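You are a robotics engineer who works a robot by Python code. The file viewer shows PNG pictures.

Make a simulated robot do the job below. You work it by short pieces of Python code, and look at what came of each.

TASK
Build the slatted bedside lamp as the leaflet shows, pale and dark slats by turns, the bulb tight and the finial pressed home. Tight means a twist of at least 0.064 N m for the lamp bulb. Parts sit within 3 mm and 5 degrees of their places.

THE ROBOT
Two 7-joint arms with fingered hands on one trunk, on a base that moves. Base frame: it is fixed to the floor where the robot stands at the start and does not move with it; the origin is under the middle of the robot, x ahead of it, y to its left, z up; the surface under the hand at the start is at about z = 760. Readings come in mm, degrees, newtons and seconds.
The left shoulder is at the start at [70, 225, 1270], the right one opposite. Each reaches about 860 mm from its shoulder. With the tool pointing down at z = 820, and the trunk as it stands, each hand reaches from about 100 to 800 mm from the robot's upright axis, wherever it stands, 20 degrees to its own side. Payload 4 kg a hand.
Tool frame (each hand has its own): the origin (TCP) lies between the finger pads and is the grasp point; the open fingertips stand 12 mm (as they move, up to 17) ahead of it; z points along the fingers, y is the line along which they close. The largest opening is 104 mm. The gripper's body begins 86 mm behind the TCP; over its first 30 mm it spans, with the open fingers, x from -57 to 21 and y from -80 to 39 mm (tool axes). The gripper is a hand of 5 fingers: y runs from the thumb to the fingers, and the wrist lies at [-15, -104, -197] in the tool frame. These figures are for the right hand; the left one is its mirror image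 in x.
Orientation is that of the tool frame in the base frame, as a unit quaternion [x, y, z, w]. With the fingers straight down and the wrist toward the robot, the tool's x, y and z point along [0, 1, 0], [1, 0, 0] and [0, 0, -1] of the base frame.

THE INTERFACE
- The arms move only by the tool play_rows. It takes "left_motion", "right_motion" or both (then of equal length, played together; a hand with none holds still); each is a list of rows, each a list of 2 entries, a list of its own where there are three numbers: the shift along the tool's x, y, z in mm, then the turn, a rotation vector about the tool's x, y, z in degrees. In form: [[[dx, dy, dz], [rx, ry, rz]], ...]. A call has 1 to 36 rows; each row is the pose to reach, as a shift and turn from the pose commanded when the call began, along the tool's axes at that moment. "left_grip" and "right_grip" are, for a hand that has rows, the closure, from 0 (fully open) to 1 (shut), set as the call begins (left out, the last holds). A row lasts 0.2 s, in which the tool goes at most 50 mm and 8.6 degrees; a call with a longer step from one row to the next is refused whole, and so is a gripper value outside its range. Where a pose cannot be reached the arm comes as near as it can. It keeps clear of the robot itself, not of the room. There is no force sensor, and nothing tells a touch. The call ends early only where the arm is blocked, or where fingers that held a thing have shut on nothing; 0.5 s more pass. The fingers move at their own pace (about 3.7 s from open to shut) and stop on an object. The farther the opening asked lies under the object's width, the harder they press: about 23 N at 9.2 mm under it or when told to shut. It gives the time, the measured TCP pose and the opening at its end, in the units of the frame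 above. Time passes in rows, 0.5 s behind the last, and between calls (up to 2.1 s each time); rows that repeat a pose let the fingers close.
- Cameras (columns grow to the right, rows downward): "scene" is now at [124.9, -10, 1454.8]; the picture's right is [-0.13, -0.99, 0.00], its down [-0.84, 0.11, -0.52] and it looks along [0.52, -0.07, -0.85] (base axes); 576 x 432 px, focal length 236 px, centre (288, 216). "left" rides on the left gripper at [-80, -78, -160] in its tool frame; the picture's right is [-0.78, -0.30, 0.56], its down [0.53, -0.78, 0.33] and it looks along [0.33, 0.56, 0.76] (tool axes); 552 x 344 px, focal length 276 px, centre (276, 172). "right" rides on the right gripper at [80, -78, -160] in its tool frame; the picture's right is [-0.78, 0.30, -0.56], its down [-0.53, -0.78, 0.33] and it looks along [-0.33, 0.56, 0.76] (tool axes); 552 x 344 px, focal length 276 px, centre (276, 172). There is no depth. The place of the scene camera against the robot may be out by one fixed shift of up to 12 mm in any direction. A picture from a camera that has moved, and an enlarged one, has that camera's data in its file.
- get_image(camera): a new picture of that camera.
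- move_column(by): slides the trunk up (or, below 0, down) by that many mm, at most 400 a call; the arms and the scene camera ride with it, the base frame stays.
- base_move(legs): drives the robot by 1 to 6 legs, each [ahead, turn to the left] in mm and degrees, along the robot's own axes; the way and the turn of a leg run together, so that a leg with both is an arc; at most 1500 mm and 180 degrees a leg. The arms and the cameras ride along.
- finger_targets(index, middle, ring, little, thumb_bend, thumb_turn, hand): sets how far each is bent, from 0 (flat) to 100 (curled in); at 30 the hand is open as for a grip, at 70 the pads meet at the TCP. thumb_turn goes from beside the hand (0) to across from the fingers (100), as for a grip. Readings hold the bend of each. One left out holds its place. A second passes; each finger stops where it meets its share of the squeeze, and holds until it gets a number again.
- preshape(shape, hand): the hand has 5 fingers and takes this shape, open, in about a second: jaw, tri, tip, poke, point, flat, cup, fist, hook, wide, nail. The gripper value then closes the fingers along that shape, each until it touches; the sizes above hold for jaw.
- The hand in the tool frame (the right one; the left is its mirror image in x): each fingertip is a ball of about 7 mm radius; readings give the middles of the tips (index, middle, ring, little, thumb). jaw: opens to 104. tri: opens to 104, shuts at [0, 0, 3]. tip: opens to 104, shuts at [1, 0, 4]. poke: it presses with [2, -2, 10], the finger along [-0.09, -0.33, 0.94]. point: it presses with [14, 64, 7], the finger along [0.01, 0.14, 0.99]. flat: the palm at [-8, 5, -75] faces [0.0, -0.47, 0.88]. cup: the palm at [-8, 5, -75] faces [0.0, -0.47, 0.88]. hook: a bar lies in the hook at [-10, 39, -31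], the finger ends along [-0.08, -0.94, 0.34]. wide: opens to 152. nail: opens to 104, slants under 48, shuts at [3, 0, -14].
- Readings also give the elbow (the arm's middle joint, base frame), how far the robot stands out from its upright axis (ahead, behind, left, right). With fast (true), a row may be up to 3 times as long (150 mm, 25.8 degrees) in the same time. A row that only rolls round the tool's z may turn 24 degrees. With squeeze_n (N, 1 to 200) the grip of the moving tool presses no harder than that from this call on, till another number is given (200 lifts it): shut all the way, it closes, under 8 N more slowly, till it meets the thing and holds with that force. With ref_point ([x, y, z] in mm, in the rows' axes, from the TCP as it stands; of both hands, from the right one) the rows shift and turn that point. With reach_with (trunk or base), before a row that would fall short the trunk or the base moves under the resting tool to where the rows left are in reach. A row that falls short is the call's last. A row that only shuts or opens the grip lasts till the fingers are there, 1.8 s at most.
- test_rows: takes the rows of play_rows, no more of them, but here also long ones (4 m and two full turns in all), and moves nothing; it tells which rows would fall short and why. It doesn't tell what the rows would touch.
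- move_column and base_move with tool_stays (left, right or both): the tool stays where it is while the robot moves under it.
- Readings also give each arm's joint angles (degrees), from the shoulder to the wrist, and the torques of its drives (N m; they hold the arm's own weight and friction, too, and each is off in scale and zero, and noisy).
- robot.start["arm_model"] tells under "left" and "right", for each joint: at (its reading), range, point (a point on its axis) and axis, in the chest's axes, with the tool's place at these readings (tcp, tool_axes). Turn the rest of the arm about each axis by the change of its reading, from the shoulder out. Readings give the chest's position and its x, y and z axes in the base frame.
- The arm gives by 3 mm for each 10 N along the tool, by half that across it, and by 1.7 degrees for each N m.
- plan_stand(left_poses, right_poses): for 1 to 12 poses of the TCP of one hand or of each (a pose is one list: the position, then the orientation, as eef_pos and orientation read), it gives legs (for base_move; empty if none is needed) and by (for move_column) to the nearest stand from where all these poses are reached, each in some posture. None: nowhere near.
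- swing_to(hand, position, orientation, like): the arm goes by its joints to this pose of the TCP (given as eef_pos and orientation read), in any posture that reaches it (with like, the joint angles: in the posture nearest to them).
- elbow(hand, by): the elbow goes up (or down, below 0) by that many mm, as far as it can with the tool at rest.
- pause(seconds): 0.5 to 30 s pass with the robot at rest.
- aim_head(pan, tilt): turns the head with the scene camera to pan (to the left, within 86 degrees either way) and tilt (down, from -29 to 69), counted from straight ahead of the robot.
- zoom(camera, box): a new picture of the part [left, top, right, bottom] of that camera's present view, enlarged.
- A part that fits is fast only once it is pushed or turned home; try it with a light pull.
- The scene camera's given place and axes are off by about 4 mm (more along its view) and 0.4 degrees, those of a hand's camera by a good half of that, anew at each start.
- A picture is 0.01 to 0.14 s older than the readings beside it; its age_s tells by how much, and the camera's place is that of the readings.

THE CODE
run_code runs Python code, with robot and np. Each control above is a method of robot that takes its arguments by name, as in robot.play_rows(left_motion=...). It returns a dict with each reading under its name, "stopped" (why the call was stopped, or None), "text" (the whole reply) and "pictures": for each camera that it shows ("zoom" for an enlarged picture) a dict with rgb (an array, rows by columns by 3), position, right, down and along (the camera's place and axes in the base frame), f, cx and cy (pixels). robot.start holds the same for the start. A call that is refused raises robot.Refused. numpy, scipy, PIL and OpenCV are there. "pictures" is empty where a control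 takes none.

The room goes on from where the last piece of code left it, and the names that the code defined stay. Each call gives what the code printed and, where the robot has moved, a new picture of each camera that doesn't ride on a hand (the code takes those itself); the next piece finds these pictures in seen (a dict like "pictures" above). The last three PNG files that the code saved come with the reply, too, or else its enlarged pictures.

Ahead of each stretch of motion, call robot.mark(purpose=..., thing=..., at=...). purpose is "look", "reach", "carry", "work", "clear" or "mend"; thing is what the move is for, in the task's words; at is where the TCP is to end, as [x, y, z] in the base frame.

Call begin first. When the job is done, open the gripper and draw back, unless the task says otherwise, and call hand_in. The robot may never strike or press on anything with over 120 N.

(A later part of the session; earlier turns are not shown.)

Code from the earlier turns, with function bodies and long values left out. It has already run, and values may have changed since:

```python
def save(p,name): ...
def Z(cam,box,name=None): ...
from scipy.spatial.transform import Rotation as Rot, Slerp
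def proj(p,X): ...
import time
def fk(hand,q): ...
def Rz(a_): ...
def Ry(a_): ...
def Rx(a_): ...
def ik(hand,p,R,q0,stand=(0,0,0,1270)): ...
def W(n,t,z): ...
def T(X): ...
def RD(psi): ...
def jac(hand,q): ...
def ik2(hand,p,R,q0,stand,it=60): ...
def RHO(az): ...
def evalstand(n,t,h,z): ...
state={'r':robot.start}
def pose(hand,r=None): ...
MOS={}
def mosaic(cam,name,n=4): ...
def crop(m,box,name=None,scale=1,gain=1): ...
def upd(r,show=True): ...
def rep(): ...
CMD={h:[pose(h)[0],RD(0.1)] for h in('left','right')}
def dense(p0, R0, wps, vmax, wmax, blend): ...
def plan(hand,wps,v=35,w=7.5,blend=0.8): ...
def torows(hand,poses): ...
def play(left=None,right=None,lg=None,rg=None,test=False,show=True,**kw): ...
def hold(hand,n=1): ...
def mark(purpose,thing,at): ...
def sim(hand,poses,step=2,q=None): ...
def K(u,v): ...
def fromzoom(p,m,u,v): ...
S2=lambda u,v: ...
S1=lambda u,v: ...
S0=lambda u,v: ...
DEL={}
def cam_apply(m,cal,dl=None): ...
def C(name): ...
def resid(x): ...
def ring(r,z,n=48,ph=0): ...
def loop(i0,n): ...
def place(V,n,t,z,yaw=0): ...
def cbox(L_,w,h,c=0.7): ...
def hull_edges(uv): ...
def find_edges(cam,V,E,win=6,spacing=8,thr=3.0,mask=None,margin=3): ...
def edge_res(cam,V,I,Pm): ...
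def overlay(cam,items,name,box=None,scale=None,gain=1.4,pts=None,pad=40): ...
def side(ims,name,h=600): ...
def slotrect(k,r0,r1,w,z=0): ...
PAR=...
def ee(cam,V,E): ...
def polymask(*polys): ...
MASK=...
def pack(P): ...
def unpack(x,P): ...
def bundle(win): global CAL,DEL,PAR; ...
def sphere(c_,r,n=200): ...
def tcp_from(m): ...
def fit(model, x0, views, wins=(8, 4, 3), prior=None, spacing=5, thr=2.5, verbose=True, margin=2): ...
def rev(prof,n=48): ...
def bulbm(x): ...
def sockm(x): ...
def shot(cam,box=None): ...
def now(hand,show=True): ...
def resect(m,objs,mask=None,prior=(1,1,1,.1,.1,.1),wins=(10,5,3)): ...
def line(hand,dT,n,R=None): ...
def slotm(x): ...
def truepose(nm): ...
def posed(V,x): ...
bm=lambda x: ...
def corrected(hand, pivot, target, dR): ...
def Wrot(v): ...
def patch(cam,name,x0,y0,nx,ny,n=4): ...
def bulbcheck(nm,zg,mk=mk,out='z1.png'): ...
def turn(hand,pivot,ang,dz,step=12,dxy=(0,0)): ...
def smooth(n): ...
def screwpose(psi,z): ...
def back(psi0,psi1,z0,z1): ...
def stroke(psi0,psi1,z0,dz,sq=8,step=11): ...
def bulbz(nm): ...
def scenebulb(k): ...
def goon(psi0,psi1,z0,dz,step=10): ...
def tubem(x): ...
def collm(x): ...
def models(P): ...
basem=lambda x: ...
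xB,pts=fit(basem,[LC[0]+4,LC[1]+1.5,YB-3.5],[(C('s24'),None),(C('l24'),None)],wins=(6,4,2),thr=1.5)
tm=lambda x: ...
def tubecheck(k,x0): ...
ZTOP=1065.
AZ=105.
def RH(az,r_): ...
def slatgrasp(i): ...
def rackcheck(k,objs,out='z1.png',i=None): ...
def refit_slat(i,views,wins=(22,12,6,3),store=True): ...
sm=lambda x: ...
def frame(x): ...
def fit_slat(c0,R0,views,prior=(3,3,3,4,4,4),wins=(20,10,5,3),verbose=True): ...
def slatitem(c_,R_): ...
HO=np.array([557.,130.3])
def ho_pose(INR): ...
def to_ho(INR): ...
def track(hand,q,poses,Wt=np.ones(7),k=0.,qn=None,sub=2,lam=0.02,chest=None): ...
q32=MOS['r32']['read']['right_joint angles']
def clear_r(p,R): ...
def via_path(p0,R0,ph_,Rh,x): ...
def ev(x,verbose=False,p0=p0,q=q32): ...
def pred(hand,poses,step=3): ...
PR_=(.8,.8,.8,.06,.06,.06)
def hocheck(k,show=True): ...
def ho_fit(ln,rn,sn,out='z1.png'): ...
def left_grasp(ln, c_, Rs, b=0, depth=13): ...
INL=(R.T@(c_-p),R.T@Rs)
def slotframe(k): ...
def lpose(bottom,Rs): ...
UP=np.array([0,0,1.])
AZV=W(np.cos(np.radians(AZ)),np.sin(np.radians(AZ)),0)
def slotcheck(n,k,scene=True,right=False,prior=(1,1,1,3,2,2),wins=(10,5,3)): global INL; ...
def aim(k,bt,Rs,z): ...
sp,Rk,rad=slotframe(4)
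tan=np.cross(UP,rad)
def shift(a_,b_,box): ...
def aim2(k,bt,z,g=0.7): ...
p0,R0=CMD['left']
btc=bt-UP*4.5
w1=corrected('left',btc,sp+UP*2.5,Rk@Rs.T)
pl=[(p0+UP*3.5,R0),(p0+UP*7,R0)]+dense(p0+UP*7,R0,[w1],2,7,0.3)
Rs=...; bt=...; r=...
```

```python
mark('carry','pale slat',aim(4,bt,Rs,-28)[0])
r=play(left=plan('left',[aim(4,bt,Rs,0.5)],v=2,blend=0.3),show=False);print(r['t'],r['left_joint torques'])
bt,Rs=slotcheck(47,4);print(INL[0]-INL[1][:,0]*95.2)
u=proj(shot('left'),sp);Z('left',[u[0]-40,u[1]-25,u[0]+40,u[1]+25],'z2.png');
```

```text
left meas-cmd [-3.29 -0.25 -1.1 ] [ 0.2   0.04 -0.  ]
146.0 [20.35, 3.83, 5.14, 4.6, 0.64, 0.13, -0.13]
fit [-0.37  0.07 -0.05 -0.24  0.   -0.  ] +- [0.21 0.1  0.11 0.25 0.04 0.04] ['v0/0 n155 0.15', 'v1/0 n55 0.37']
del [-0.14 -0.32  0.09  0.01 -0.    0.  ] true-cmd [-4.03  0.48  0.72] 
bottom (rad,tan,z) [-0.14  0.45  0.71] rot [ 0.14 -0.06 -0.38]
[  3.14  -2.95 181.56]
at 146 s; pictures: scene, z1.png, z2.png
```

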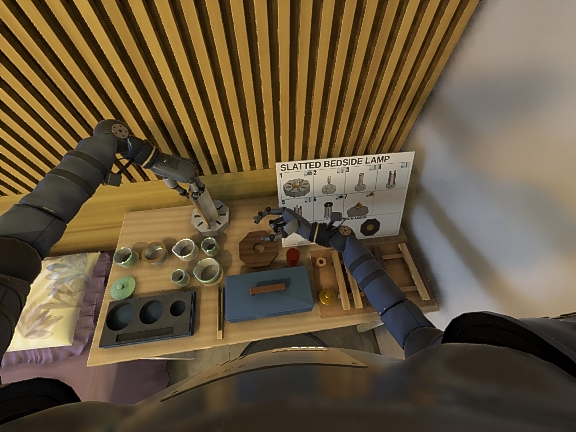

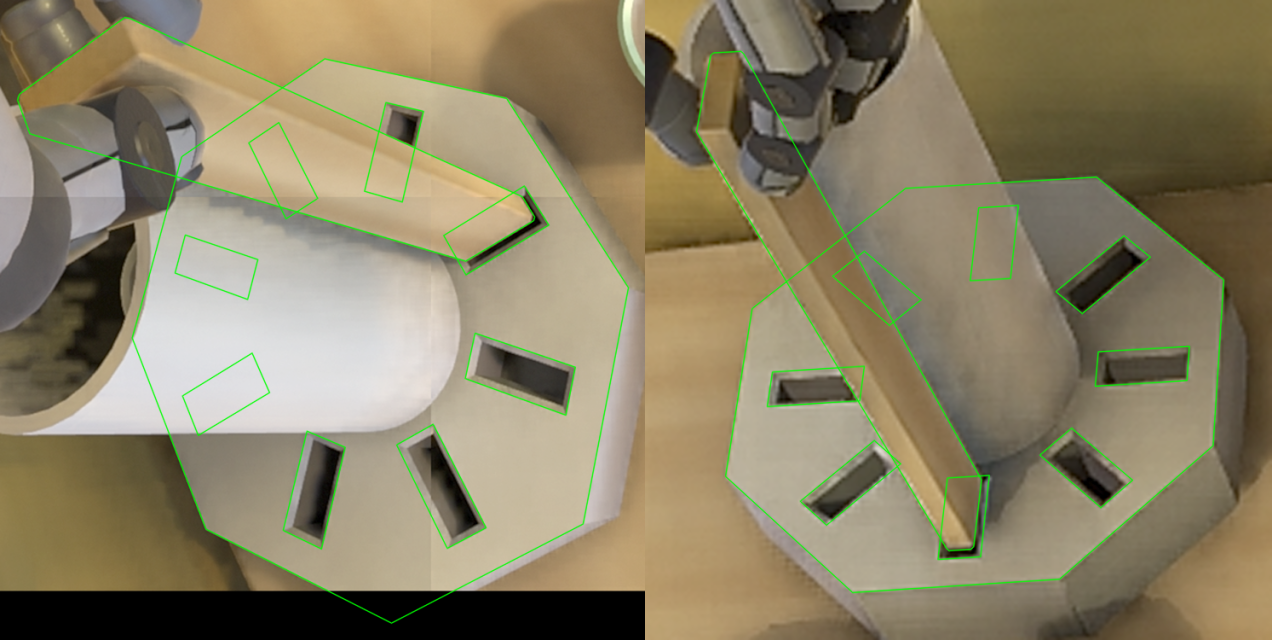

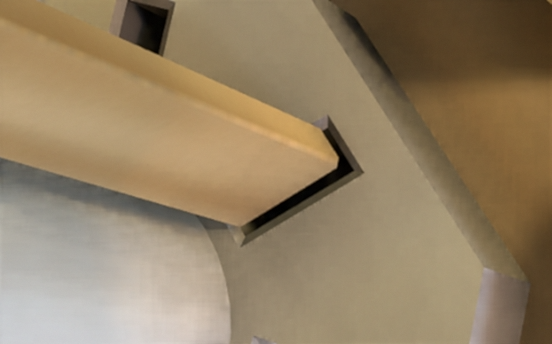

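```python
d_=T(rad*0.4-tan*0.3-UP*4.2)
r=play(left=line('left',d_,4),show=False);print(r['t'],r['left_joint torques'])
bt,Rs=slotcheck(48,4);print(INL[0]-INL[1][:,0]*95.2)
u=proj(shot('left'),sp);Z('left',[u[0]-40,u[1]-25,u[0]+40,u[1]+25],'z2.png');
```

```text
left meas-cmd [-2.89  0.04 -0.6 ] [0.2  0.15 0.11]
147.2 [20.37, 3.07, 5.14, 4.2, 0.63, 0.14, -0.13]
fit [-0.13 -0.05  0.06  0.16 -0.04  0.02] +- [0.21 0.1  0.12 0.25 0.04 0.04] ['v0/0 n155 0.14', 'v1/0 n52 0.36']
del [-0.86  0.72 -0.08 -0.02 -0.02  0.03] true-cmd [-3.79  0.45  0.4 ] 
bottom (rad,tan,z) [-0.07  0.15 -3.94] rot [ 0.11 -0.05 -0.15]
[  3.25  -3.04 181.69]
at 147 s; pictures: scene, z1.png, z2.png
```

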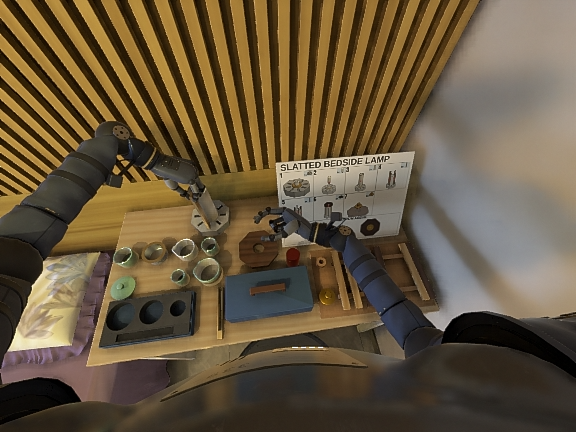

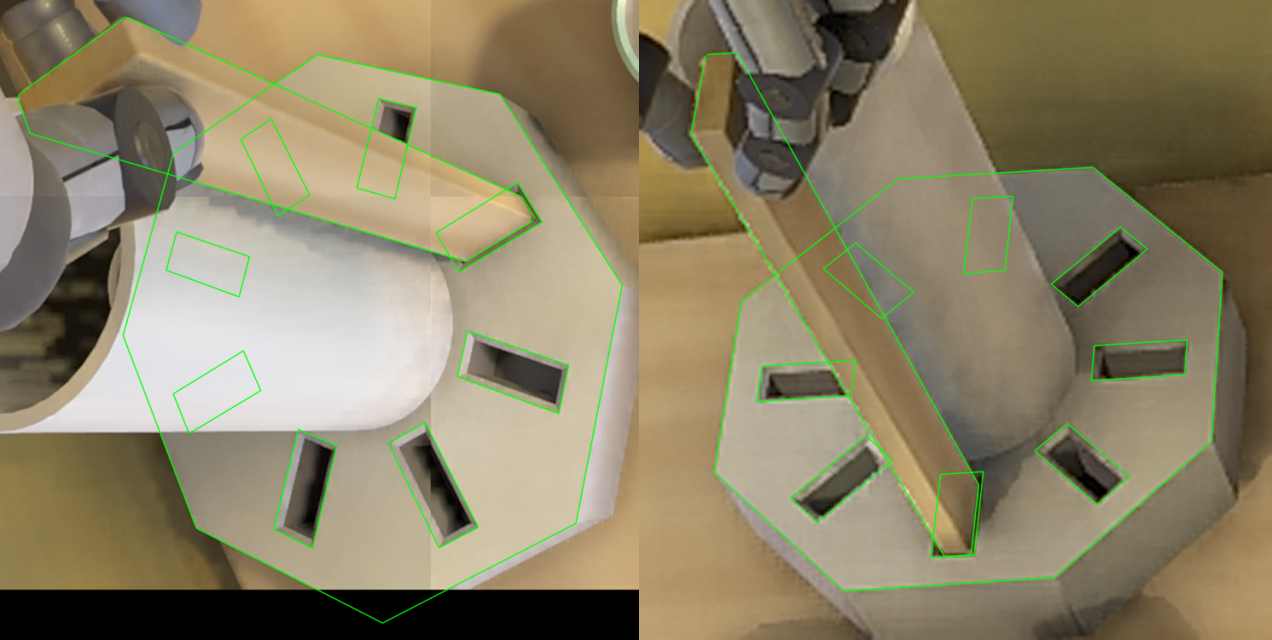

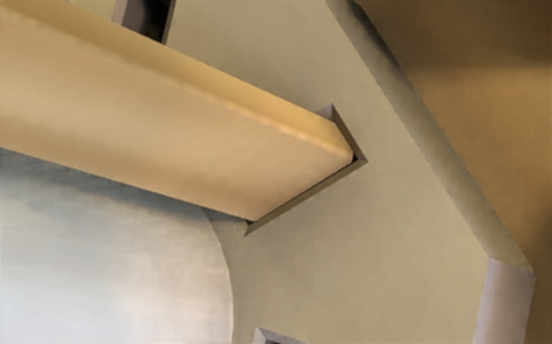

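```python
tq0=np.array(r['left_joint torques'])
r=play(left=line('left',(0,0,-20),5),show=False);print(r['t'],np.array(r['left_joint torques'])-tq0)
if r['left_joint torques'][0]-tq0[0]>-2.5:
    r=play(left=line('left',(0,0,-6),3),show=False);print(r['t'],np.array(r['left_joint torques'])-tq0)
bt,Rs=slotcheck(49,4);print(INL[0]-INL[1][:,0]*95.2)
```

```text
left meas-cmd [-6.02  0.02 -0.6 ] [ 0.2   0.04 -0.  ]
148.6 [-1.    0.85 -0.32  0.12 -0.06 -0.11  0.04]
   left meas-cmd [-3.99 -1.52  5.1 ] [-0.03 -0.19  0.  ]
149.4 [-7.41  1.14 -2.95 -2.   -0.76 -0.1  -0.07]
fit [ 2.57  0.11 -0.61  0.94  0.89  0.6 ] +- [0.24 0.12 0.14 0.28 0.04 0.04] ['v0/0 n152 0.27', 'v1/0 n50 1.66']
del [-0.1  -1.02  0.1   0.04  0.    0.01] true-cmd [-4.37 -0.12  6.32] 
bottom (rad,tan,z) [ -2.3    3.24 -21.38] rot [1.12 0.88 0.76]
[  5.15  -1.02 179.1 ]
at 149 s; pictures: scene, z1.png
```

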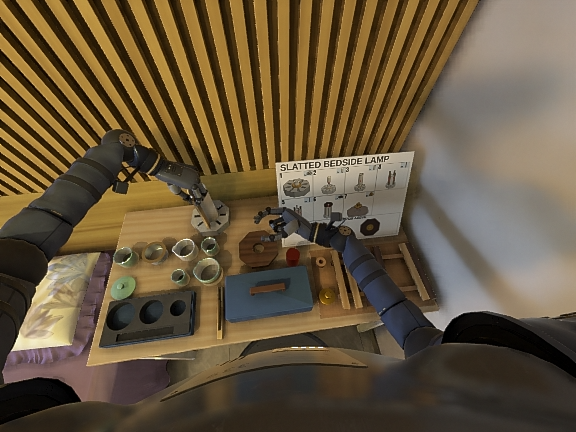

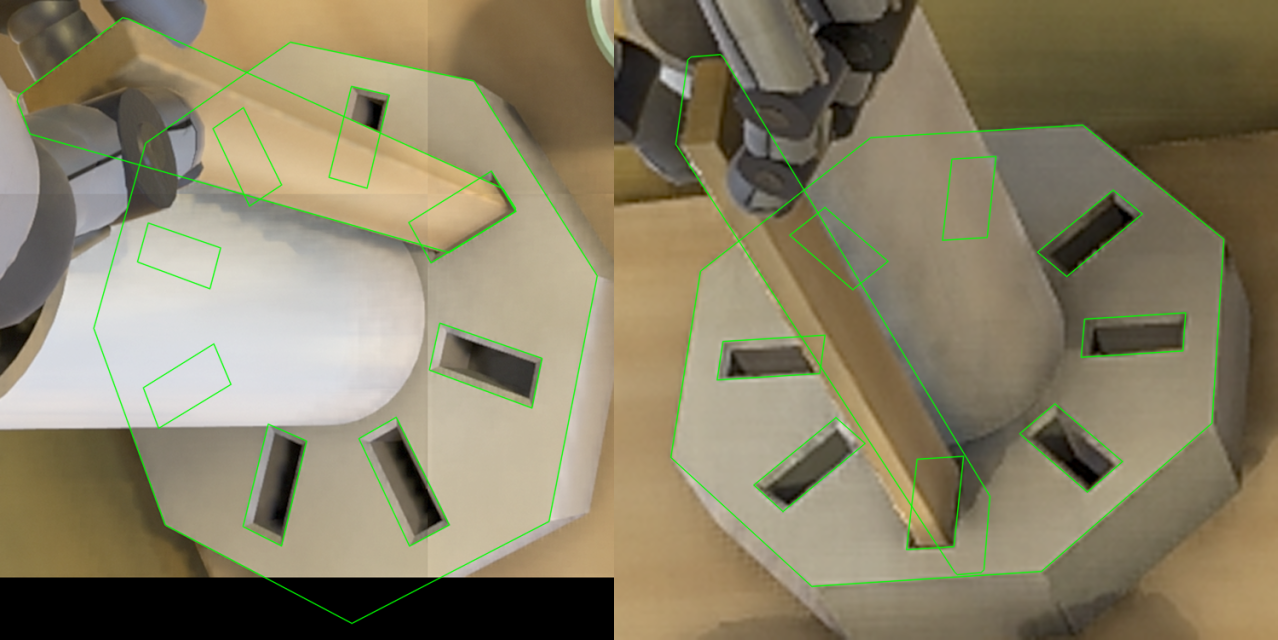

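```python
ims=[]
for nm,bp in(('l6',[721.89,313.31,794.1,0.66]),('l48',PAR['base'][:4]),('l26',PAR['base'][:4])):
    c_=C(nm);best=[]
    for kk in range(8):
        V=place(slotrect(kk,33.9,56.1,8.1,0),*bp);dv=V.mean(0)-c_['position'];tn=(V[2]-V[1])/8.1
        best.append((abs(dv@tn/dv[2]),np.linalg.norm(dv[:2]),kk))
    kk=sorted([b_ for b_ in best if b_[0]<0.2],key=lambda b_:b_[1])[0][2]
    V0=place(slotrect(kk,33.9,56.1,8.1,-1.5),*bp);V1=place(slotrect(kk,33.9,56.1,8.1,-24),*bp)
    uv=proj(c_,V0).mean(0);box=[uv[0]-65,uv[1]-65,uv[0]+65,uv[1]+65]
    ims.append(np.vstack([overlay(c_,[],None,box=box,scale=3.5,gain=2.4),overlay(c_,[(V1,loop(0,4))],None,box=box,scale=3.5,gain=2.4)]))
side(ims,'z1.png',900)
```

```text
at 149 s; pictures: z1.png
```

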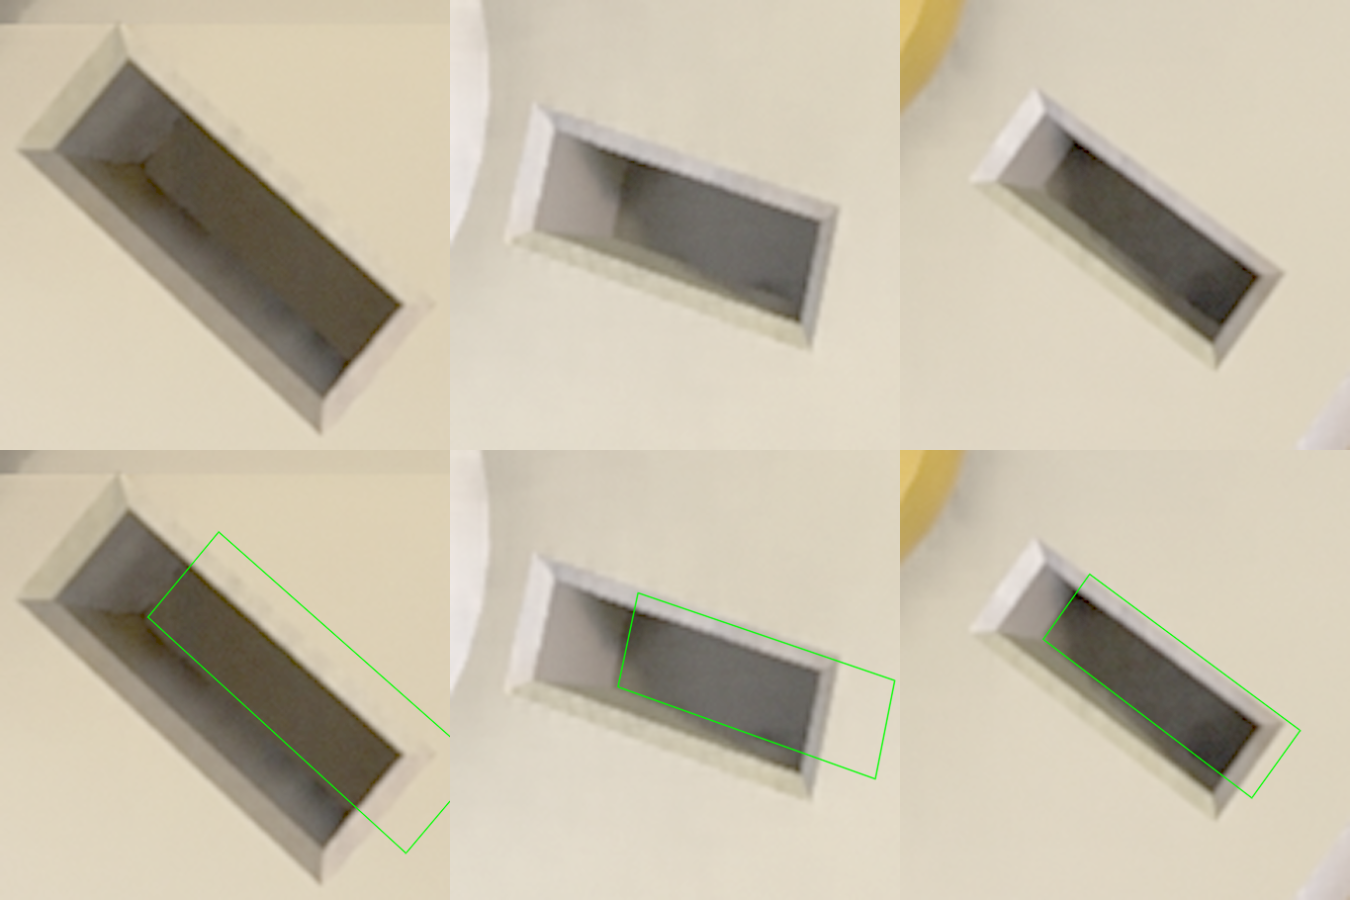

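```python
LOFF=W(4.0,-0.2,0)
def lwait(b=0): return W(HO[0],HO[1],ZTOP+33)+LOFF,RD(AZ-180)@Ry(b)
def rpath(p0,R0,ph_,Rh,rev=False):
    v=via_path(p0,R0,ph_,Rh,np.r_[.33,.67,-15,-15,895,940,[14,0,4],[14,0,4]])
    return [v[1],v[0],(p0,R0)] if rev else v
mark('clear','pale slat',lwait(20)[0])
r=play(left=line('left',(0,0,5.5),1),show=False)
p0,R0=CMD['left']
pl=hold('left',2)+plan('left',[(p0+UP*35,R0,0.6),(W(620,220,1085),RD(-82)@Ry(10)),lwait(20)]);pred('left',pl)
r=play(left=pl,lg=0.78)
patch('scene','s50',150,150,1,1);DEL['s50']=resect(MOS['s50'],['base','cap'],prior=PR_,wins=(4,2))
def seated(k):
    sp,Rk,rad=slotframe(k);return sp+UP*(95-24),Rk
overlay(C('s50'),slatitem(*seated(4))+basem(xB),'z1.png')
mosaic('scene','s50');DEL['s50']=resect(MOS['s50'],['base','cap','leaf','sl0','sl1'],prior=PR_,wins=(4,2))
PAR['sl'][22]=435.5
for i in(6,7): refit_slat(i,[(C('s50'),None)],wins=(4,2),store=False)
Rg=RD(-90+1.3);ph6=W(432,-345+22.5+2,822)
pr=plan('right',[(CMD['right'][0]-AZV*10,CMD['right'][1])]*0+rpath(ph6,Rg,*CMD['right'],rev=True),v=35,w=7.6,blend=1.2);pred('right',pr);print(play(right=pr,test=True))
```

```text
left meas-cmd [-3.69  0.74  1.1 ] [ 0.2   0.04 -0.  ]
 pred left 14 elbow t 499.0 550.0 qmin [ 50.  32. -60.  62.  46. -81. -83.] qmax [ 52.  43. -51. 127.  94. -69.  -3.] step 10.0 end [ 51.  32. -60. 127.  46. -76.  -3.]
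t 153.9 stopped None chest [ 119.37  110.49 1349.3 ]
  left T [ 557.69  130.9  1097.7 ] y [ 0.26 -0.97 -0.01] z [ 0.33  0.09 -0.94] w 22.7 q [ 50.  32. -60. 127.  46. -77.  -3.] elbow [ 412.  499. 1172.]
  right T [558.73 127.71 953.6 ] y [ 0.97  0.24 -0.03] z [-0.24  0.97 -0.01] w 46.5 q [  1.  11. -18.  81. 108. -51. -13.] elbow [ 213. -171. 1025.]
   left meas-cmd [-3.31  0.8  -0.3 ] [ 0.29  0.33 -0.02]
fit [ 438.32 -344.46    1.34] +- [0.36 0.13 0.14] ['v0/0 n52 0.09']
fit [ 437.16 -367.31    1.41] +- [0.35 0.17 0.2 ] ['v0/0 n47 0.34']
 pred right 21 elbow t -336.0 -172.0 qmin [-36.  11. -18.  81.  -8. -92. -12.] qmax [  0.  43.   4. 123. 108. -27. 105.] step 16.0 end [-19.  32.  -7. 107.  -8. -92. 105.]
(21, 'every row is in reach\nright fingertips at the last pose, as now bent (base frame): [[391.0, -408.0, 819.0], [374.0, -406.0, 819.0], [361.0, -367.0, 879.0], [351.0, -364.0, 885.0], [389.0, -345.0, 820.0]]')
at 154 s; pictures: scene, z1.png
```

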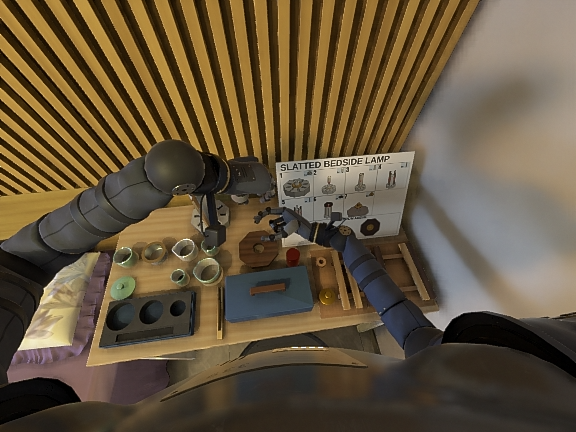

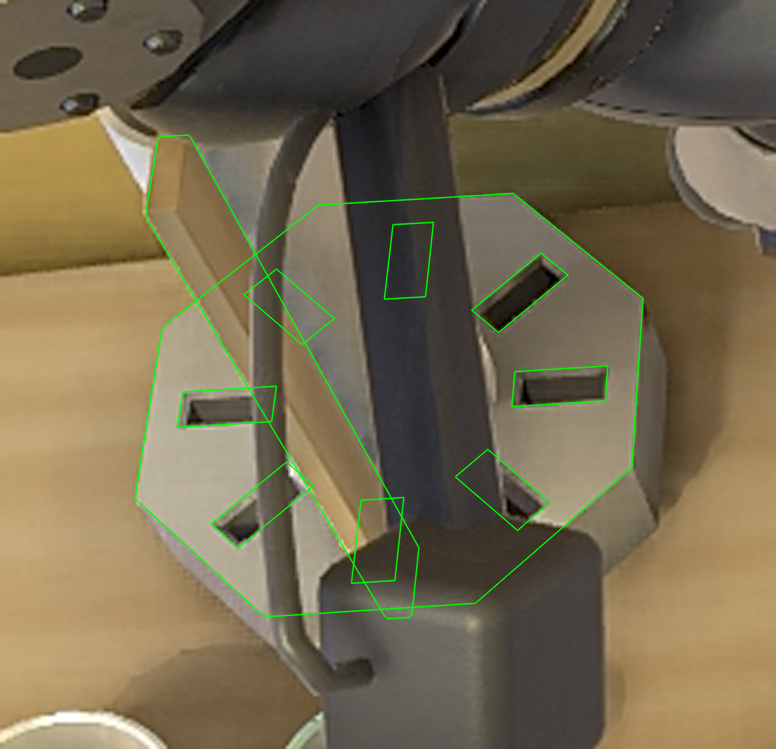

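```python
def swivel(hand,q,dq2):
    q=np.array(q,float)
    for _ in range(4):
        J=jac(hand,q)[3];nv=np.linalg.svd(J)[2][-1];q=q+nv*(dq2/4)/nv[1]
    return q
def best_rpath(rack,ho,rev,pre=[],post=[],top=3):
    res=[];q0=state['r']['right_joint angles'];q1=swivel('right',q0,5)
    for k1,k2 in((.33,.67),(.42,.74),(.5,.8)):
        for o in([14,0,4],[20,0,5],[18,0,12],[26,0,4],[25,0,12],[10,0,14],[5,0,5]):
            v=via_path(*rack,*ho,np.r_[k1,k2,-15,-15,900,945,o,np.array(o)*0.8])
            wp=pre+([v[1],v[0],rack] if rev else v)+post
            ps=plan('right',wp,v=38,w=7.8,blend=1.2);tr=track('right',q0,ps,sub=1);tr2=track('right',q1,ps,sub=1)
            Q=np.array([q_ for q_,_ in tr]);el=min(e[1] for _,e in tr);el2=min(e[1] for _,e in tr2);cl_=min(clear_r(*a_) for a_ in (ps[:-4] if rev else ps[3:]));stp=np.abs(np.diff(Q,axis=0)).max()
            cost=len(ps)+max(0,-el2-265)*0.3+max(0,22-cl_)*0.5+max(0,stp-12)*0.5+max(0,4-Q[:,1].min())*0.4+0.15*abs(Q[-1,1]-(13 if rev else 8))
            res.append((cost,ps,(k1,o,len(ps),round(el),round(el2),round(cl_),round(stp),Q[:,1].min().round(),Q[-1].round())))
    res.sort(key=lambda a_:a_[0])
    for c_,ps,info in res[:top]: print(round(c_,1),info)
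    assert res[0][2][4]>-295
    return res[0][1]
pr=best_rpath((ph6,Rg),CMD['right'],True);print(play(right=pr,test=True))
```

```text
42.2 (0.5, [14, 0, 4], 21, -275, -315, 31, 20, np.float64(11.0), array([-19.,  27.,  -3., 107., -12., -91., 100.]))
45.1 (0.5, [5, 0, 5], 21, -271, -328, 35, 20, np.float64(11.0), array([-20.,  23.,   1., 107., -15., -90.,  96.]))
46.6 (0.42, [5, 0, 5], 21, -288, -334, 35, 18, np.float64(11.0), array([-20.,  24.,  -1., 107., -14., -91.,  97.]))
Traceback (most recent call last):
  File "code82", line 21, in <module>
    pr=best_rpath((ph6,Rg),CMD['right'],True);print(play(right=pr,test=True))
  File "code82", line 19, in best_rpath
    assert res[0][2][4]>-295
           ^^^^^^^^^^^^^^^^^
AssertionError
at 154 s; pictures: none, as the robot has not moved
```

```python
qh=np.array(state['r']['right_joint angles']);c=state['r']['chest position'];st=(c[0],c[1],-7.55,c[2])
qr,e_,el=ik2('right',ph6,Rg,np.array(q32),st);print(qr,e_)
def fkw(hand,q):
    t,R,pts,_=fk(hand,q);Rb=Rz(-7.55);o=np.array(state['r']['chest position']);return Rb@t+o,Rb@R,Rb@pts[3]+o
ps=[]
for s_ in np.linspace(0,1,21)[1:]:
    p,R,el=fkw('right',qh+(qr-qh)*s_);ps.append((p,R))
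tr=track('right',qh,ps,sub=2);tr2=track('right',swivel('right',qh,5),ps,sub=2)
for i in range(1,20,2): print(T(ps[i][0]).round(0),T(ps[i][1][:,2]),T(ps[i][1][:,0]),round(clear_r(*ps[i])),tr[i][0].round(),tr[i][1].round(),tr2[i][1].round())
print(sum(np.linalg.norm(ps[i+1][0]-ps[i][0]) for i in range(19)),sum(np.degrees(Rot.from_matrix(ps[i+1][1]@ps[i][1].T).magnitude()) for i in range(19)))
pr=plan('right',rpath(ph6,Rg,*CMD['right'],rev=True),v=35,w=7.6,blend=1.2)
for sub in(1,2,4):
    tr=track('right',qh,pr,sub=sub);print(sub,min(e[1] for _,e in tr),tr[-1][0])
for (p,R),(q_,e) in list(zip(pr,tr))[1::2]: print(T(p).round(),q_.round(),e.round())
```

```text
[-19.21  16.76   5.28 107.2  -19.46 -88.38  89.87] 0.00020630134133841894
[539. 116. 926.] [-0.3   0.95 -0.11] [0.11 0.15 0.98] 29 [  1.  16. -22.  83. 102. -50.  -3.] [ 213. -199. 1031.] [ 227. -226. 1040.]
[521.  97. 894.] [-0.34  0.92 -0.22] [0.22 0.3  0.93] -2 [  1.  22. -26.  86.  94. -48.   8.] [ 212. -229. 1040.] [ 231. -258. 1054.]
[506.  70. 862.] [-0.36  0.88 -0.33] [0.33 0.44 0.83] -5 [  1.  27. -30.  89.  83. -46.  23.] [ 212. -256. 1051.] [ 237. -287. 1071.]
[494.  34. 831.] [-0.35  0.83 -0.44] [0.45 0.56 0.7 ] -2 [  0.  32. -32.  91.  70. -47.  39.] [ 209. -278. 1063.] [ 240. -310. 1088.]
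[484. -11. 805.] [-0.33  0.76 -0.55] [0.58 0.63 0.52] 5 [ -1.  35. -32.  94.  57. -51.  56.] [ 202. -294. 1072.] [ 234. -326. 1099.]
[475. -64. 785.] [-0.29  0.68 -0.67] [0.7  0.63 0.34] 2 [ -3.  37. -31.  97.  44. -58.  71.] [ 193. -306. 1080.] [ 225. -337. 1108.]
[ 467. -125.  775.] [-0.23  0.57 -0.79] [0.81 0.56 0.16] 17 [ -6.  39. -29.  99.  32. -66.  85.] [ 182. -316. 1087.] [ 214. -348. 1117.]
[ 457. -189.  777.] [-0.16  0.42 -0.89] [0.91 0.42 0.03] 11 [ -9.  41. -26. 102.  22. -74.  97.] [ 170. -325. 1096.] [ 204. -359. 1127.]
[ 446. -256.  792.] [-0.08  0.23 -0.97] [ 0.97  0.23 -0.03] 22 [-12.  43. -23. 105.  12. -83. 109.] [ 159. -334. 1104.] [ 195. -369. 1139.]
[ 432. -320.  822.] [-0. -0. -1.] [ 1.    0.02 -0.  ] 51 [-15.  45. -20. 107.   2. -93. 120.] [ 147. -343. 1114.] [ 186. -380. 1152.]
532.8411559764124 137.60122838055946
1 -335.5162395758362 [-18.97  31.79  -6.92 107.2   -8.49 -92.25 105.32]
2 -326.077651180193 [-19.2   29.93  -5.31 107.2   -9.91 -91.93 103.36]
4 -321.1236717518577 [-19.29  29.01  -4.53 107.2  -10.6  -91.76 102.4 ]
[553. 113. 954.] [ -1.  13. -18.  84. 107. -49.  -9.] [ 201. -182. 1026.]
[532.  58. 948.] [-10.  22. -16.  96. 101. -41.   6.] [ 155. -232. 1042.]
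[508.  -6. 940.] [-19.  33. -13. 107.  91. -31.  27.] [ 116. -290. 1079.]
[489. -64. 927.] [-28.  39.  -7. 115.  68. -31.  55.] [  87. -321. 1112.]
[ 474. -119.  911.] [-34.  37.   2. 120.  49. -42.  73.] [  62. -316. 1120.]
[ 460. -171.  894.] [-35.  36.   6. 122.  35. -55.  83.] [  53. -309. 1120.]
[ 451. -216.  874.] [-33.  33.   6. 122.  21. -67.  91.] [  58. -298. 1108.]
[ 443. -257.  853.] [-28.  31.   2. 119.   7. -78.  96.] [  74. -287. 1092.]
[ 436. -297.  834.] [-23.  30.  -2. 113.  -4. -87. 100.] [  97. -278. 1078.]
[ 432. -319.  823.] [-20.  29.  -4. 108. -10. -91. 102.] [ 112. -274. 1070.]
at 154 s; pictures: none, as the robot has not moved
```

```python
def rcost(x,rack,ho,rev,q0,q1,start,pre=[],post=[],info=False):
    v=via_path(*rack,*ho,x);ps=dense(*start,pre+([v[1],v[0],rack] if rev else v)+post,38,7.8,1.2)
    if len(ps)>34: return 1e3
    tr=track('right',q0,ps,sub=1 if not info else 2);tr2=track('right',q1,ps,sub=1 if not info else 2)
    Q=np.array([q_ for q_,_ in tr]);el=min(e[1] for _,e in tr);el2=min(e[1] for _,e in tr2);cl_=min(clear_r(*a_) for a_ in (ps[:-4] if rev else ps[3:]));stp=np.abs(np.diff(Q,axis=0)).max()
    ln_=sum(np.linalg.norm(ps[i+1][0]-ps[i][0]) for i in range(len(ps)-1))
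    cost=0.5*len(ps)+ln_/40+max(0,-el2-260)*0.3+max(0,25-cl_)*0.5+max(0,stp-13)*0.5+max(0,6-Q[:,1].min())*0.4+0.15*abs(Q[-1,1]-(13 if rev else 8))+0.01*np.abs(x[6:]).sum()
    return (cost,ps,(len(ps),round(ln_),round(el),round(el2),round(cl_),round(stp),Q[:,1].min().round(),Q[-1].round())) if info else cost
XS=np.r_[.08,.08,15,15,10,10,[7]*6];rng=np.random.default_rng(0)
XBEST={True:np.r_[.5,.8,-15,-15,900,945,5,0,10,5,0,10],False:np.r_[.33,.67,-15,-15,895,940,14,0,4,14,0,4]}
def opt_rpath(rack,ho,rev,pre=[],post=[],iters=400):
    q0=state['r']['right_joint angles'];q1=swivel('right',q0,5);args=(rack,ho,rev,q0,q1,CMD['right'],pre,post)
    x=XBEST[rev].copy();fb=rcost(x,*args)
    for i in range(iters):
        y=x+XS*rng.normal(size=12)*(rng.random(12)<0.4)*(1-0.7*i/iters);fy=rcost(y,*args)
        if fy<fb: x,fb=y,fy
    XBEST[rev]=x;cost,ps,info=rcost(x,*args,info=True);print('rpath',round(cost,1),info,x.round(2));assert info[3]>-290 and info[4]>15
    return ps
t0=time.time();pr=opt_rpath((ph6,Rg),CMD['right'],True,iters=900);print(time.time()-t0);print(play(right=pr,test=True))
for (p,R),(q_,e) in list(zip(pr,track('right',qh,pr)))[1::2]: print(T(p).round(),q_.round(),e.round())
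```

```text
rpath 33.9 (21, 491, -225, -282, 35, 21, np.float64(8.0), array([-18.,  11.,  10., 107., -24., -86.,  84.])) [  0.56   0.89 -25.23 -28.76 922.22 954.8   12.84  -4.28  13.06  -2.37  -8.65  -0.58]
29.233238220214844
(21, 'every row is in reach\nright fingertips at the last pose, as now bent (base frame): [[391.0, -408.0, 819.0], [374.0, -406.0, 819.0], [361.0, -367.0, 879.0], [351.0, -364.0, 885.0], [389.0, -345.0, 820.0]]')
[554. 122. 955.] [ -1.  12. -18.  85. 106. -48.  -9.] [ 202. -178. 1025.]
[541. 107. 955.] [ -8.  19. -22. 100.  89. -32.  10.] [ 164. -214. 1035.]
[525.  87. 955.] [-18.  16. -18. 114.  48. -32.  44.] [ 111. -198. 1039.]
[508.  45. 948.] [-25.   8. -10. 123.  28. -45.  54.] [  68. -158. 1045.]
[489. -24. 932.] [-27.   9.  -2. 128.  23. -60.  61.] [  59. -167. 1050.]
[474. -92. 912.] [-27.  10.   4. 129.  17. -71.  67.] [  58. -176. 1052.]
[ 462. -157.  887.] [-27.  10.   7. 127.   6. -77.  72.] [  60. -174. 1051.]
[ 450. -222.  861.] [-25.  10.   8. 122.  -6. -81.  76.] [  71. -172. 1046.]
[ 438. -285.  836.] [-21.  10.  10. 114. -18. -84.  81.] [  91. -175. 1040.]
[ 432. -318.  823.] [-19.  11.  10. 108. -23. -86.  84.] [ 106. -179. 1036.]
at 154 s; pictures: scene
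```

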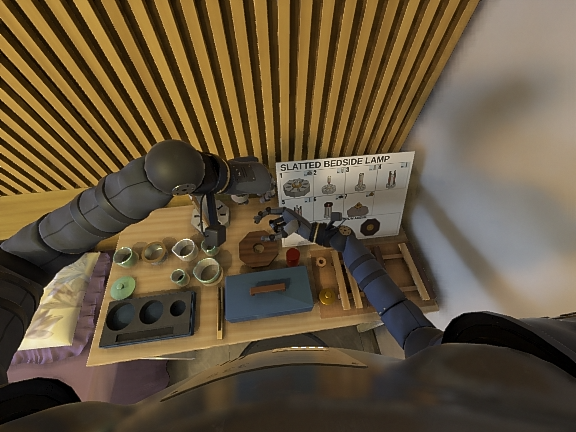

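```python
def retime(hand,ps,maxstep=13):
    q0=state['r'][hand+'_joint angles'];Q=np.array([q0]+[q_ for q_,_ in track(hand,q0,ps)]);dur=np.maximum(1,np.abs(np.diff(Q,axis=0)).max(1)/maxstep)
    S_=np.r_[0,np.cumsum(dur)];n=int(np.ceil(S_[-1]-1e-6));s=np.linspace(0,S_[-1],n+1)[1:].clip(0,S_[-1]);P=np.array([CMD[hand][0]]+[p for p,_ in ps]);sl=Slerp(S_,Rot.from_matrix([CMD[hand][1]]+[R for _,R in ps]))
    return [(np.array([np.interp(u,S_,P[:,i]) for i in range(3)]),sl(u).as_matrix()) for u in s]
pr=retime('right',pr);pr=pr[:-1]+dense(*pr[-2],[(ph6-UP*22,Rg)],9,7,0.4);print(len(pr))
tr=track('right',qh,pr)
mark('reach','pale slat',pr[-1][0])
r=play(right=pr[:10],rg=0.71);print(tr[9])
if pred('right',pr[10:])>-290 and not r['stopped']:
    r=play(right=pr[10:]);print(r['right_fingertips'],r['right_joint torques'])
    p,R=rackcheck(51,[3,4,6,7])
```

```text
26
t 156.5 stopped None chest [ 119.5   111.01 1349.3 ]
  left T [ 558.13  131.37 1097.3 ] y [ 0.26 -0.97 -0.01] z [ 0.33  0.09 -0.94] w 22.7 q [ 50.  32. -60. 127.  46. -77.  -3.] elbow [ 412.  499. 1172.]
  right T [505.47  28.28 942.6 ] y [ 0.87 -0.39 -0.3 ] z [ 0.18  0.83 -0.53] w 31.3 q [-25.  13. -11. 124.  24. -47.  62.] elbow [  72. -183. 1049.]
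   right meas-cmd [ 2.26 -0.97 -1.5 ] [-0.28  0.13  0.03]
(array([-26.1 ,   7.29,  -7.28, 124.5 ,  26.6 , -49.3 ,  54.95]), array([  63.58, -154.07, 1046.35]))
 pred right 16 elbow t -204.0 -190.0 qmin [-28.  14.  -7. 103. -21. -88.  66.] qmax [-19.  16.   6. 129.  23. -54.  90.] step 7.0 end [-19.  15.   6. 103. -21. -84.  90.]
t 160.0 stopped None chest [ 119.37  110.49 1349.3 ]
  left T [ 557.97  131.04 1097.5 ] y [ 0.26 -0.97 -0.01] z [ 0.33  0.09 -0.94] w 22.7 q [ 50.  32. -60. 127.  46. -77.  -3.] elbow [ 415.  499. 1171.]
  right T [ 432.56 -321.34  800.2 ] y [ 0.02 -1.    0.  ] z [ 0. -0. -1.] w 31.3 q [-18.  14.   6. 103. -22. -84.  90.] elbow [ 110. -197. 1040.]
   right meas-cmd [ 0.56 -0.84  0.2 ] [-0.22 -0.13 -0.02]
[[8.8, 21.9, 3.9], [-9.1, 21.4, 4.2], [-24.9, -6.4, -55.1], [-36.5, -8.3, -62.2], [-0.2, -22.3, 3.0]] [3.12, 5.74, 1.41, 7.28, -0.64, -0.08, 0.05]
[-0.38  2.07  1.6  -0.04  0.    0.01] true [ 431.55 -320.94  799.34] true-cmd [-0.45 -0.44 -0.66] [-0.21  0.04  0.07]
at 160 s; pictures: scene, z1.png
```

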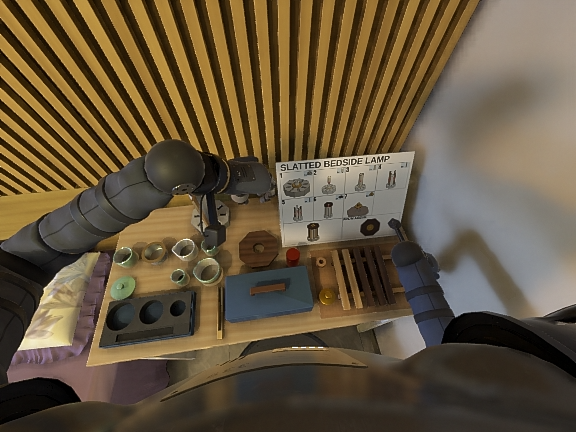

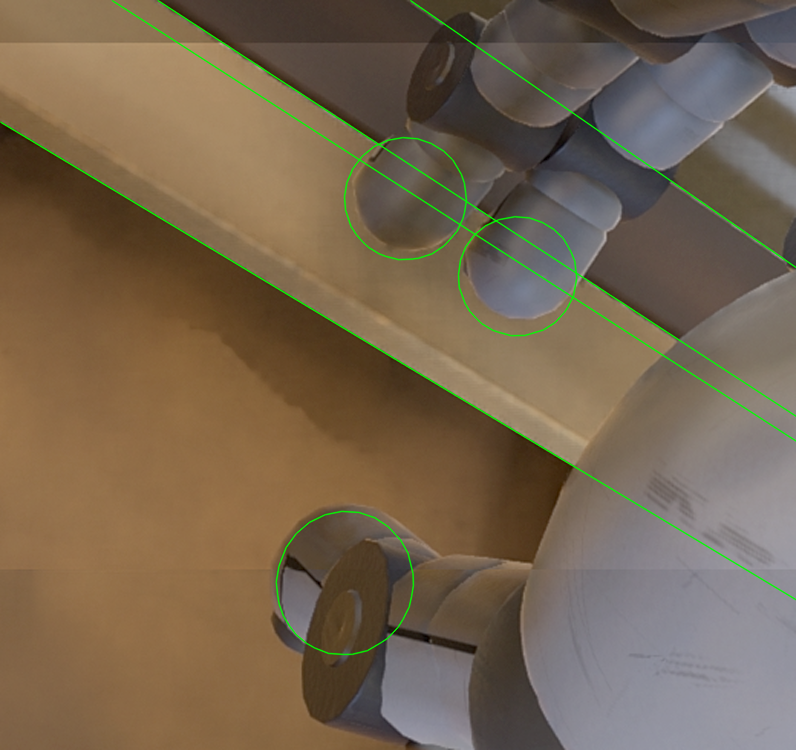

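```python
tq0=np.array(r['right_joint torques'])
mark('mend','pale slat',CMD['right'][0]+W(0,40,-9))
r=play(right=line('right',(1.5,-1.5,-8.7),3),show=False);print(np.array(r['right_joint torques'])-tq0,r['right_fingertips'])
dq=np.array(r['right_joint torques'])-tq0
if dq[3]>-0.5:
    r=play(right=line('right',(0,0,-1.2),1),show=False);dq=np.array(r['right_joint torques'])-tq0;print(dq)
if dq[3]<-0.4:
    r=play(right=plan('right',[(CMD['right'][0]+W(0,40,0),CMD['right'][1])],v=6,blend=0.5),show=False);print(np.array(r['right_joint torques'])-tq0,r['right_fingertips'])
p,R=rackcheck(52,[3,4,7])
PAR['sl'][23]=-305.5
M=models(PAR);overlay(C('r52'),[M['sl%d'%j] for j in(3,4,6,7)],'z1.png',box=[240,344,1344,1376]);
```

```text
right meas-cmd [ 0.1  -1.12  3.8 ] [-0.45 -0.15 -0.02]
[-1.1  -1.4  -0.53 -2.43  0.68  0.1  -0.04] [[7.3, 20.7, 4.4], [-8.6, 21.4, 3.2], [-24.9, -6.4, -55.1], [-36.5, -8.3, -62.2], [-0.2, -22.3, 3.0]]
   right meas-cmd [ 1.32 -1.6   1.5 ] [-0.34 -0.03 -0.02]
[ 0.52 -0.96 -0.27 -0.13 -0.13 -0.14 -0.02] [[9.1, 22.1, 4.4], [-8.5, 21.9, 4.2], [-24.9, -6.4, -55.1], [-36.5, -8.3, -62.2], [-0.2, -22.3, 3.0]]
[ 1.98  0.28  0.09 -0.    0.04  0.02] true [ 432.4  -283.01  794.14] true-cmd [-1.1  -1.01  2.84] [-0.22 -0.    0.09]
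at 163 s; pictures: scene, z1.png
```

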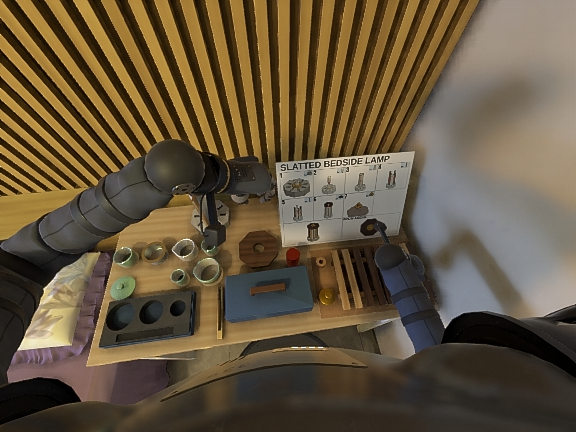

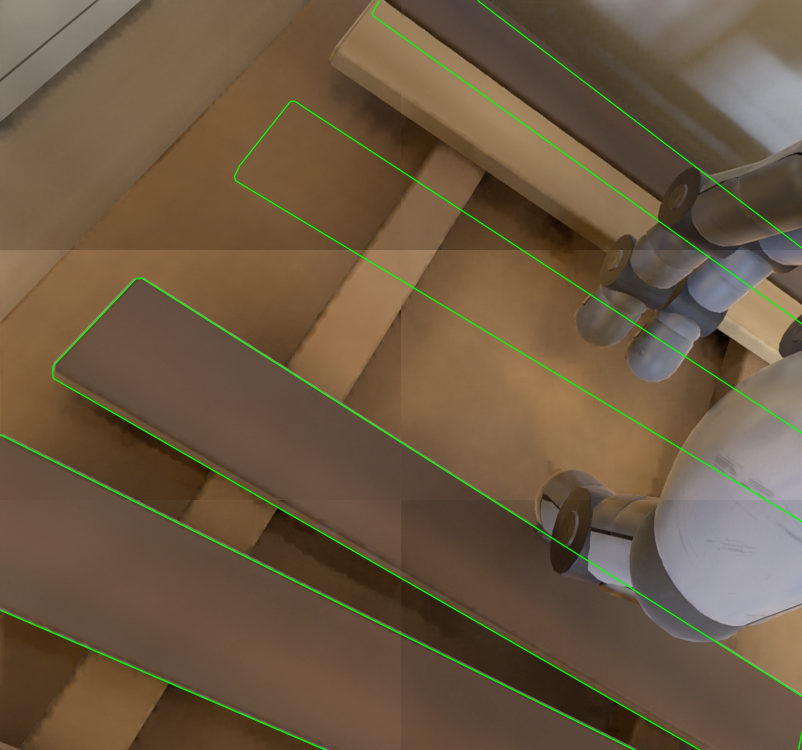

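```python
mosaic('right','r52');DEL['r52']=resect(MOS['r52'],['sl2','sl3','sl4','leaf'],MASK['r2'],prior=(1,1,1,.07,.07,.07));print(T(truepose('r52')[0]))
PAR['sl'][22:25]=[437,-344,1.3]
for i in(4,6,7): refit_slat(i,[(C('r52'),MASK['r2'])],wins=(12,6,3))
M=models(PAR);overlay(C('r52'),[M['sl%d'%j] for j in(3,4,6,7)],'z1.png',box=[240,200,1344,1200])
crop(MOS['l37'],[1200,800,1600,1150],'z2.png',2.2,1.5)
u=proj(shot('left'),truepose('r52')[0]);print(u)
Z('right',[240,170,320,260],'z3.png');
```

```text
[ 434.77 -283.06  794.35]
fit [ 437.96 -244.92   -3.17] +- [0.14 0.03 0.03] ['v0/0 n128 0.06']
fit [ 438.61 -346.69    1.46] +- [0.06 0.09 0.09] ['v0/0 n101 0.79']
fit [ 437.28 -370.34    1.37] +- [0.06 0.1  0.1 ] ['v0/0 n51 0.10']
[429.53 -46.68]
at 163 s; pictures: z1.png, z2.png, z3.png
```

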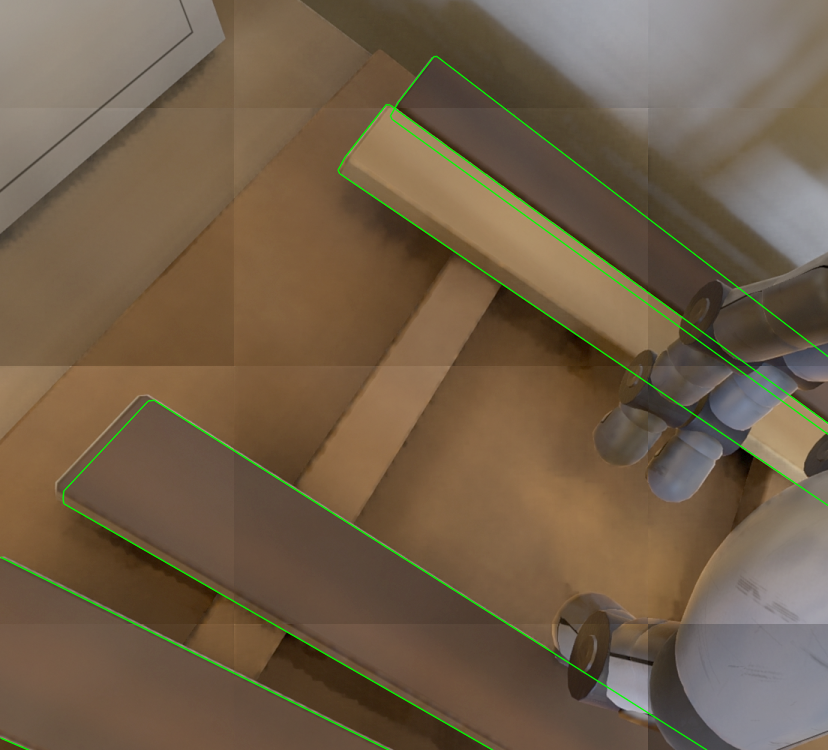

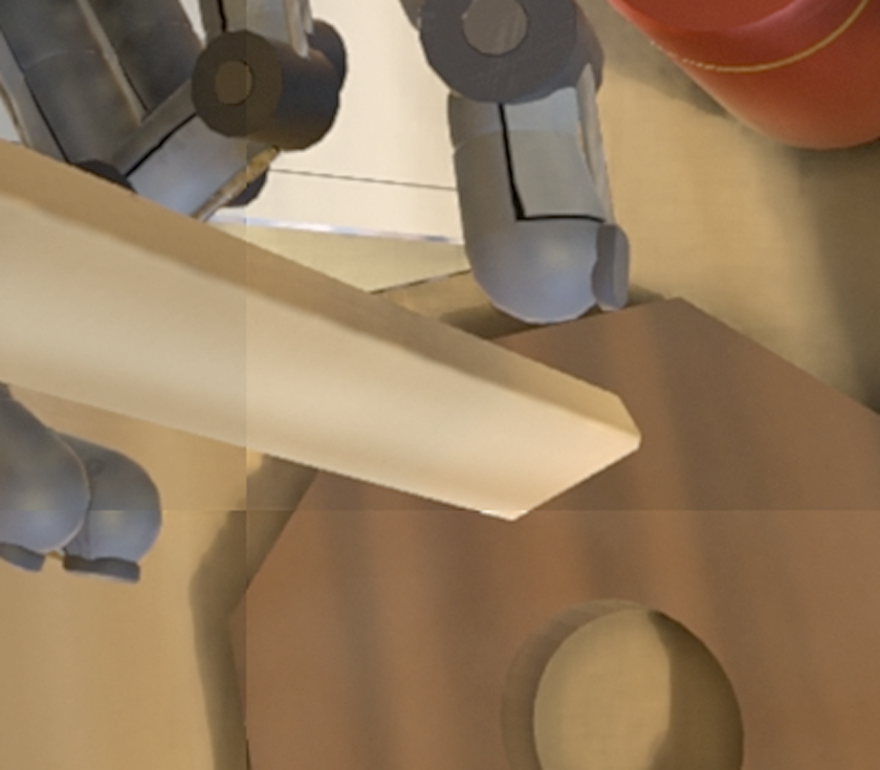

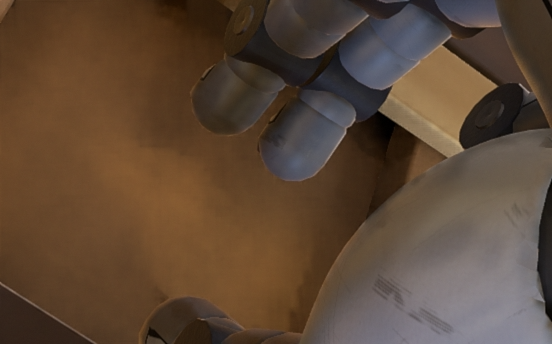

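```python
mark('mend','pale slat',W(424,-250,786))
r=play(right=line('right',(-5,0,12),2),show=False)
r=upd(robot.preshape(shape='point',hand='right'),False);print(r['right_fingertips'],r['right_bend'])
p,R=rackcheck(53,[2,3,4]);tq0=np.array(r['right_joint torques'])
crop(MOS['r53'],[600,344,1344,1200],'z1.png',1,1.5);save(shot('right'),'z2.png')
```

```text
right meas-cmd [-1.27 -0.71  1.5 ] [-0.11 -0.01  0.1 ]
[[13.8, 64.8, -1.4], [-10.3, -8.0, -51.9], [-25.1, -10.0, -58.8], [-37.2, -11.1, -63.4], [19.5, 32.2, -26.2]] [27.0, 96.0, 98.0, 97.0, 100.0, 58.0]
[ 1.31 -0.72 -0.82  0.04  0.01 -0.03] true [ 426.82 -282.39  806.55] true-cmd [-1.68 -0.39  3.25] [-0.16  0.02  0.06]
at 165 s; pictures: scene, z1.png, z2.png
```

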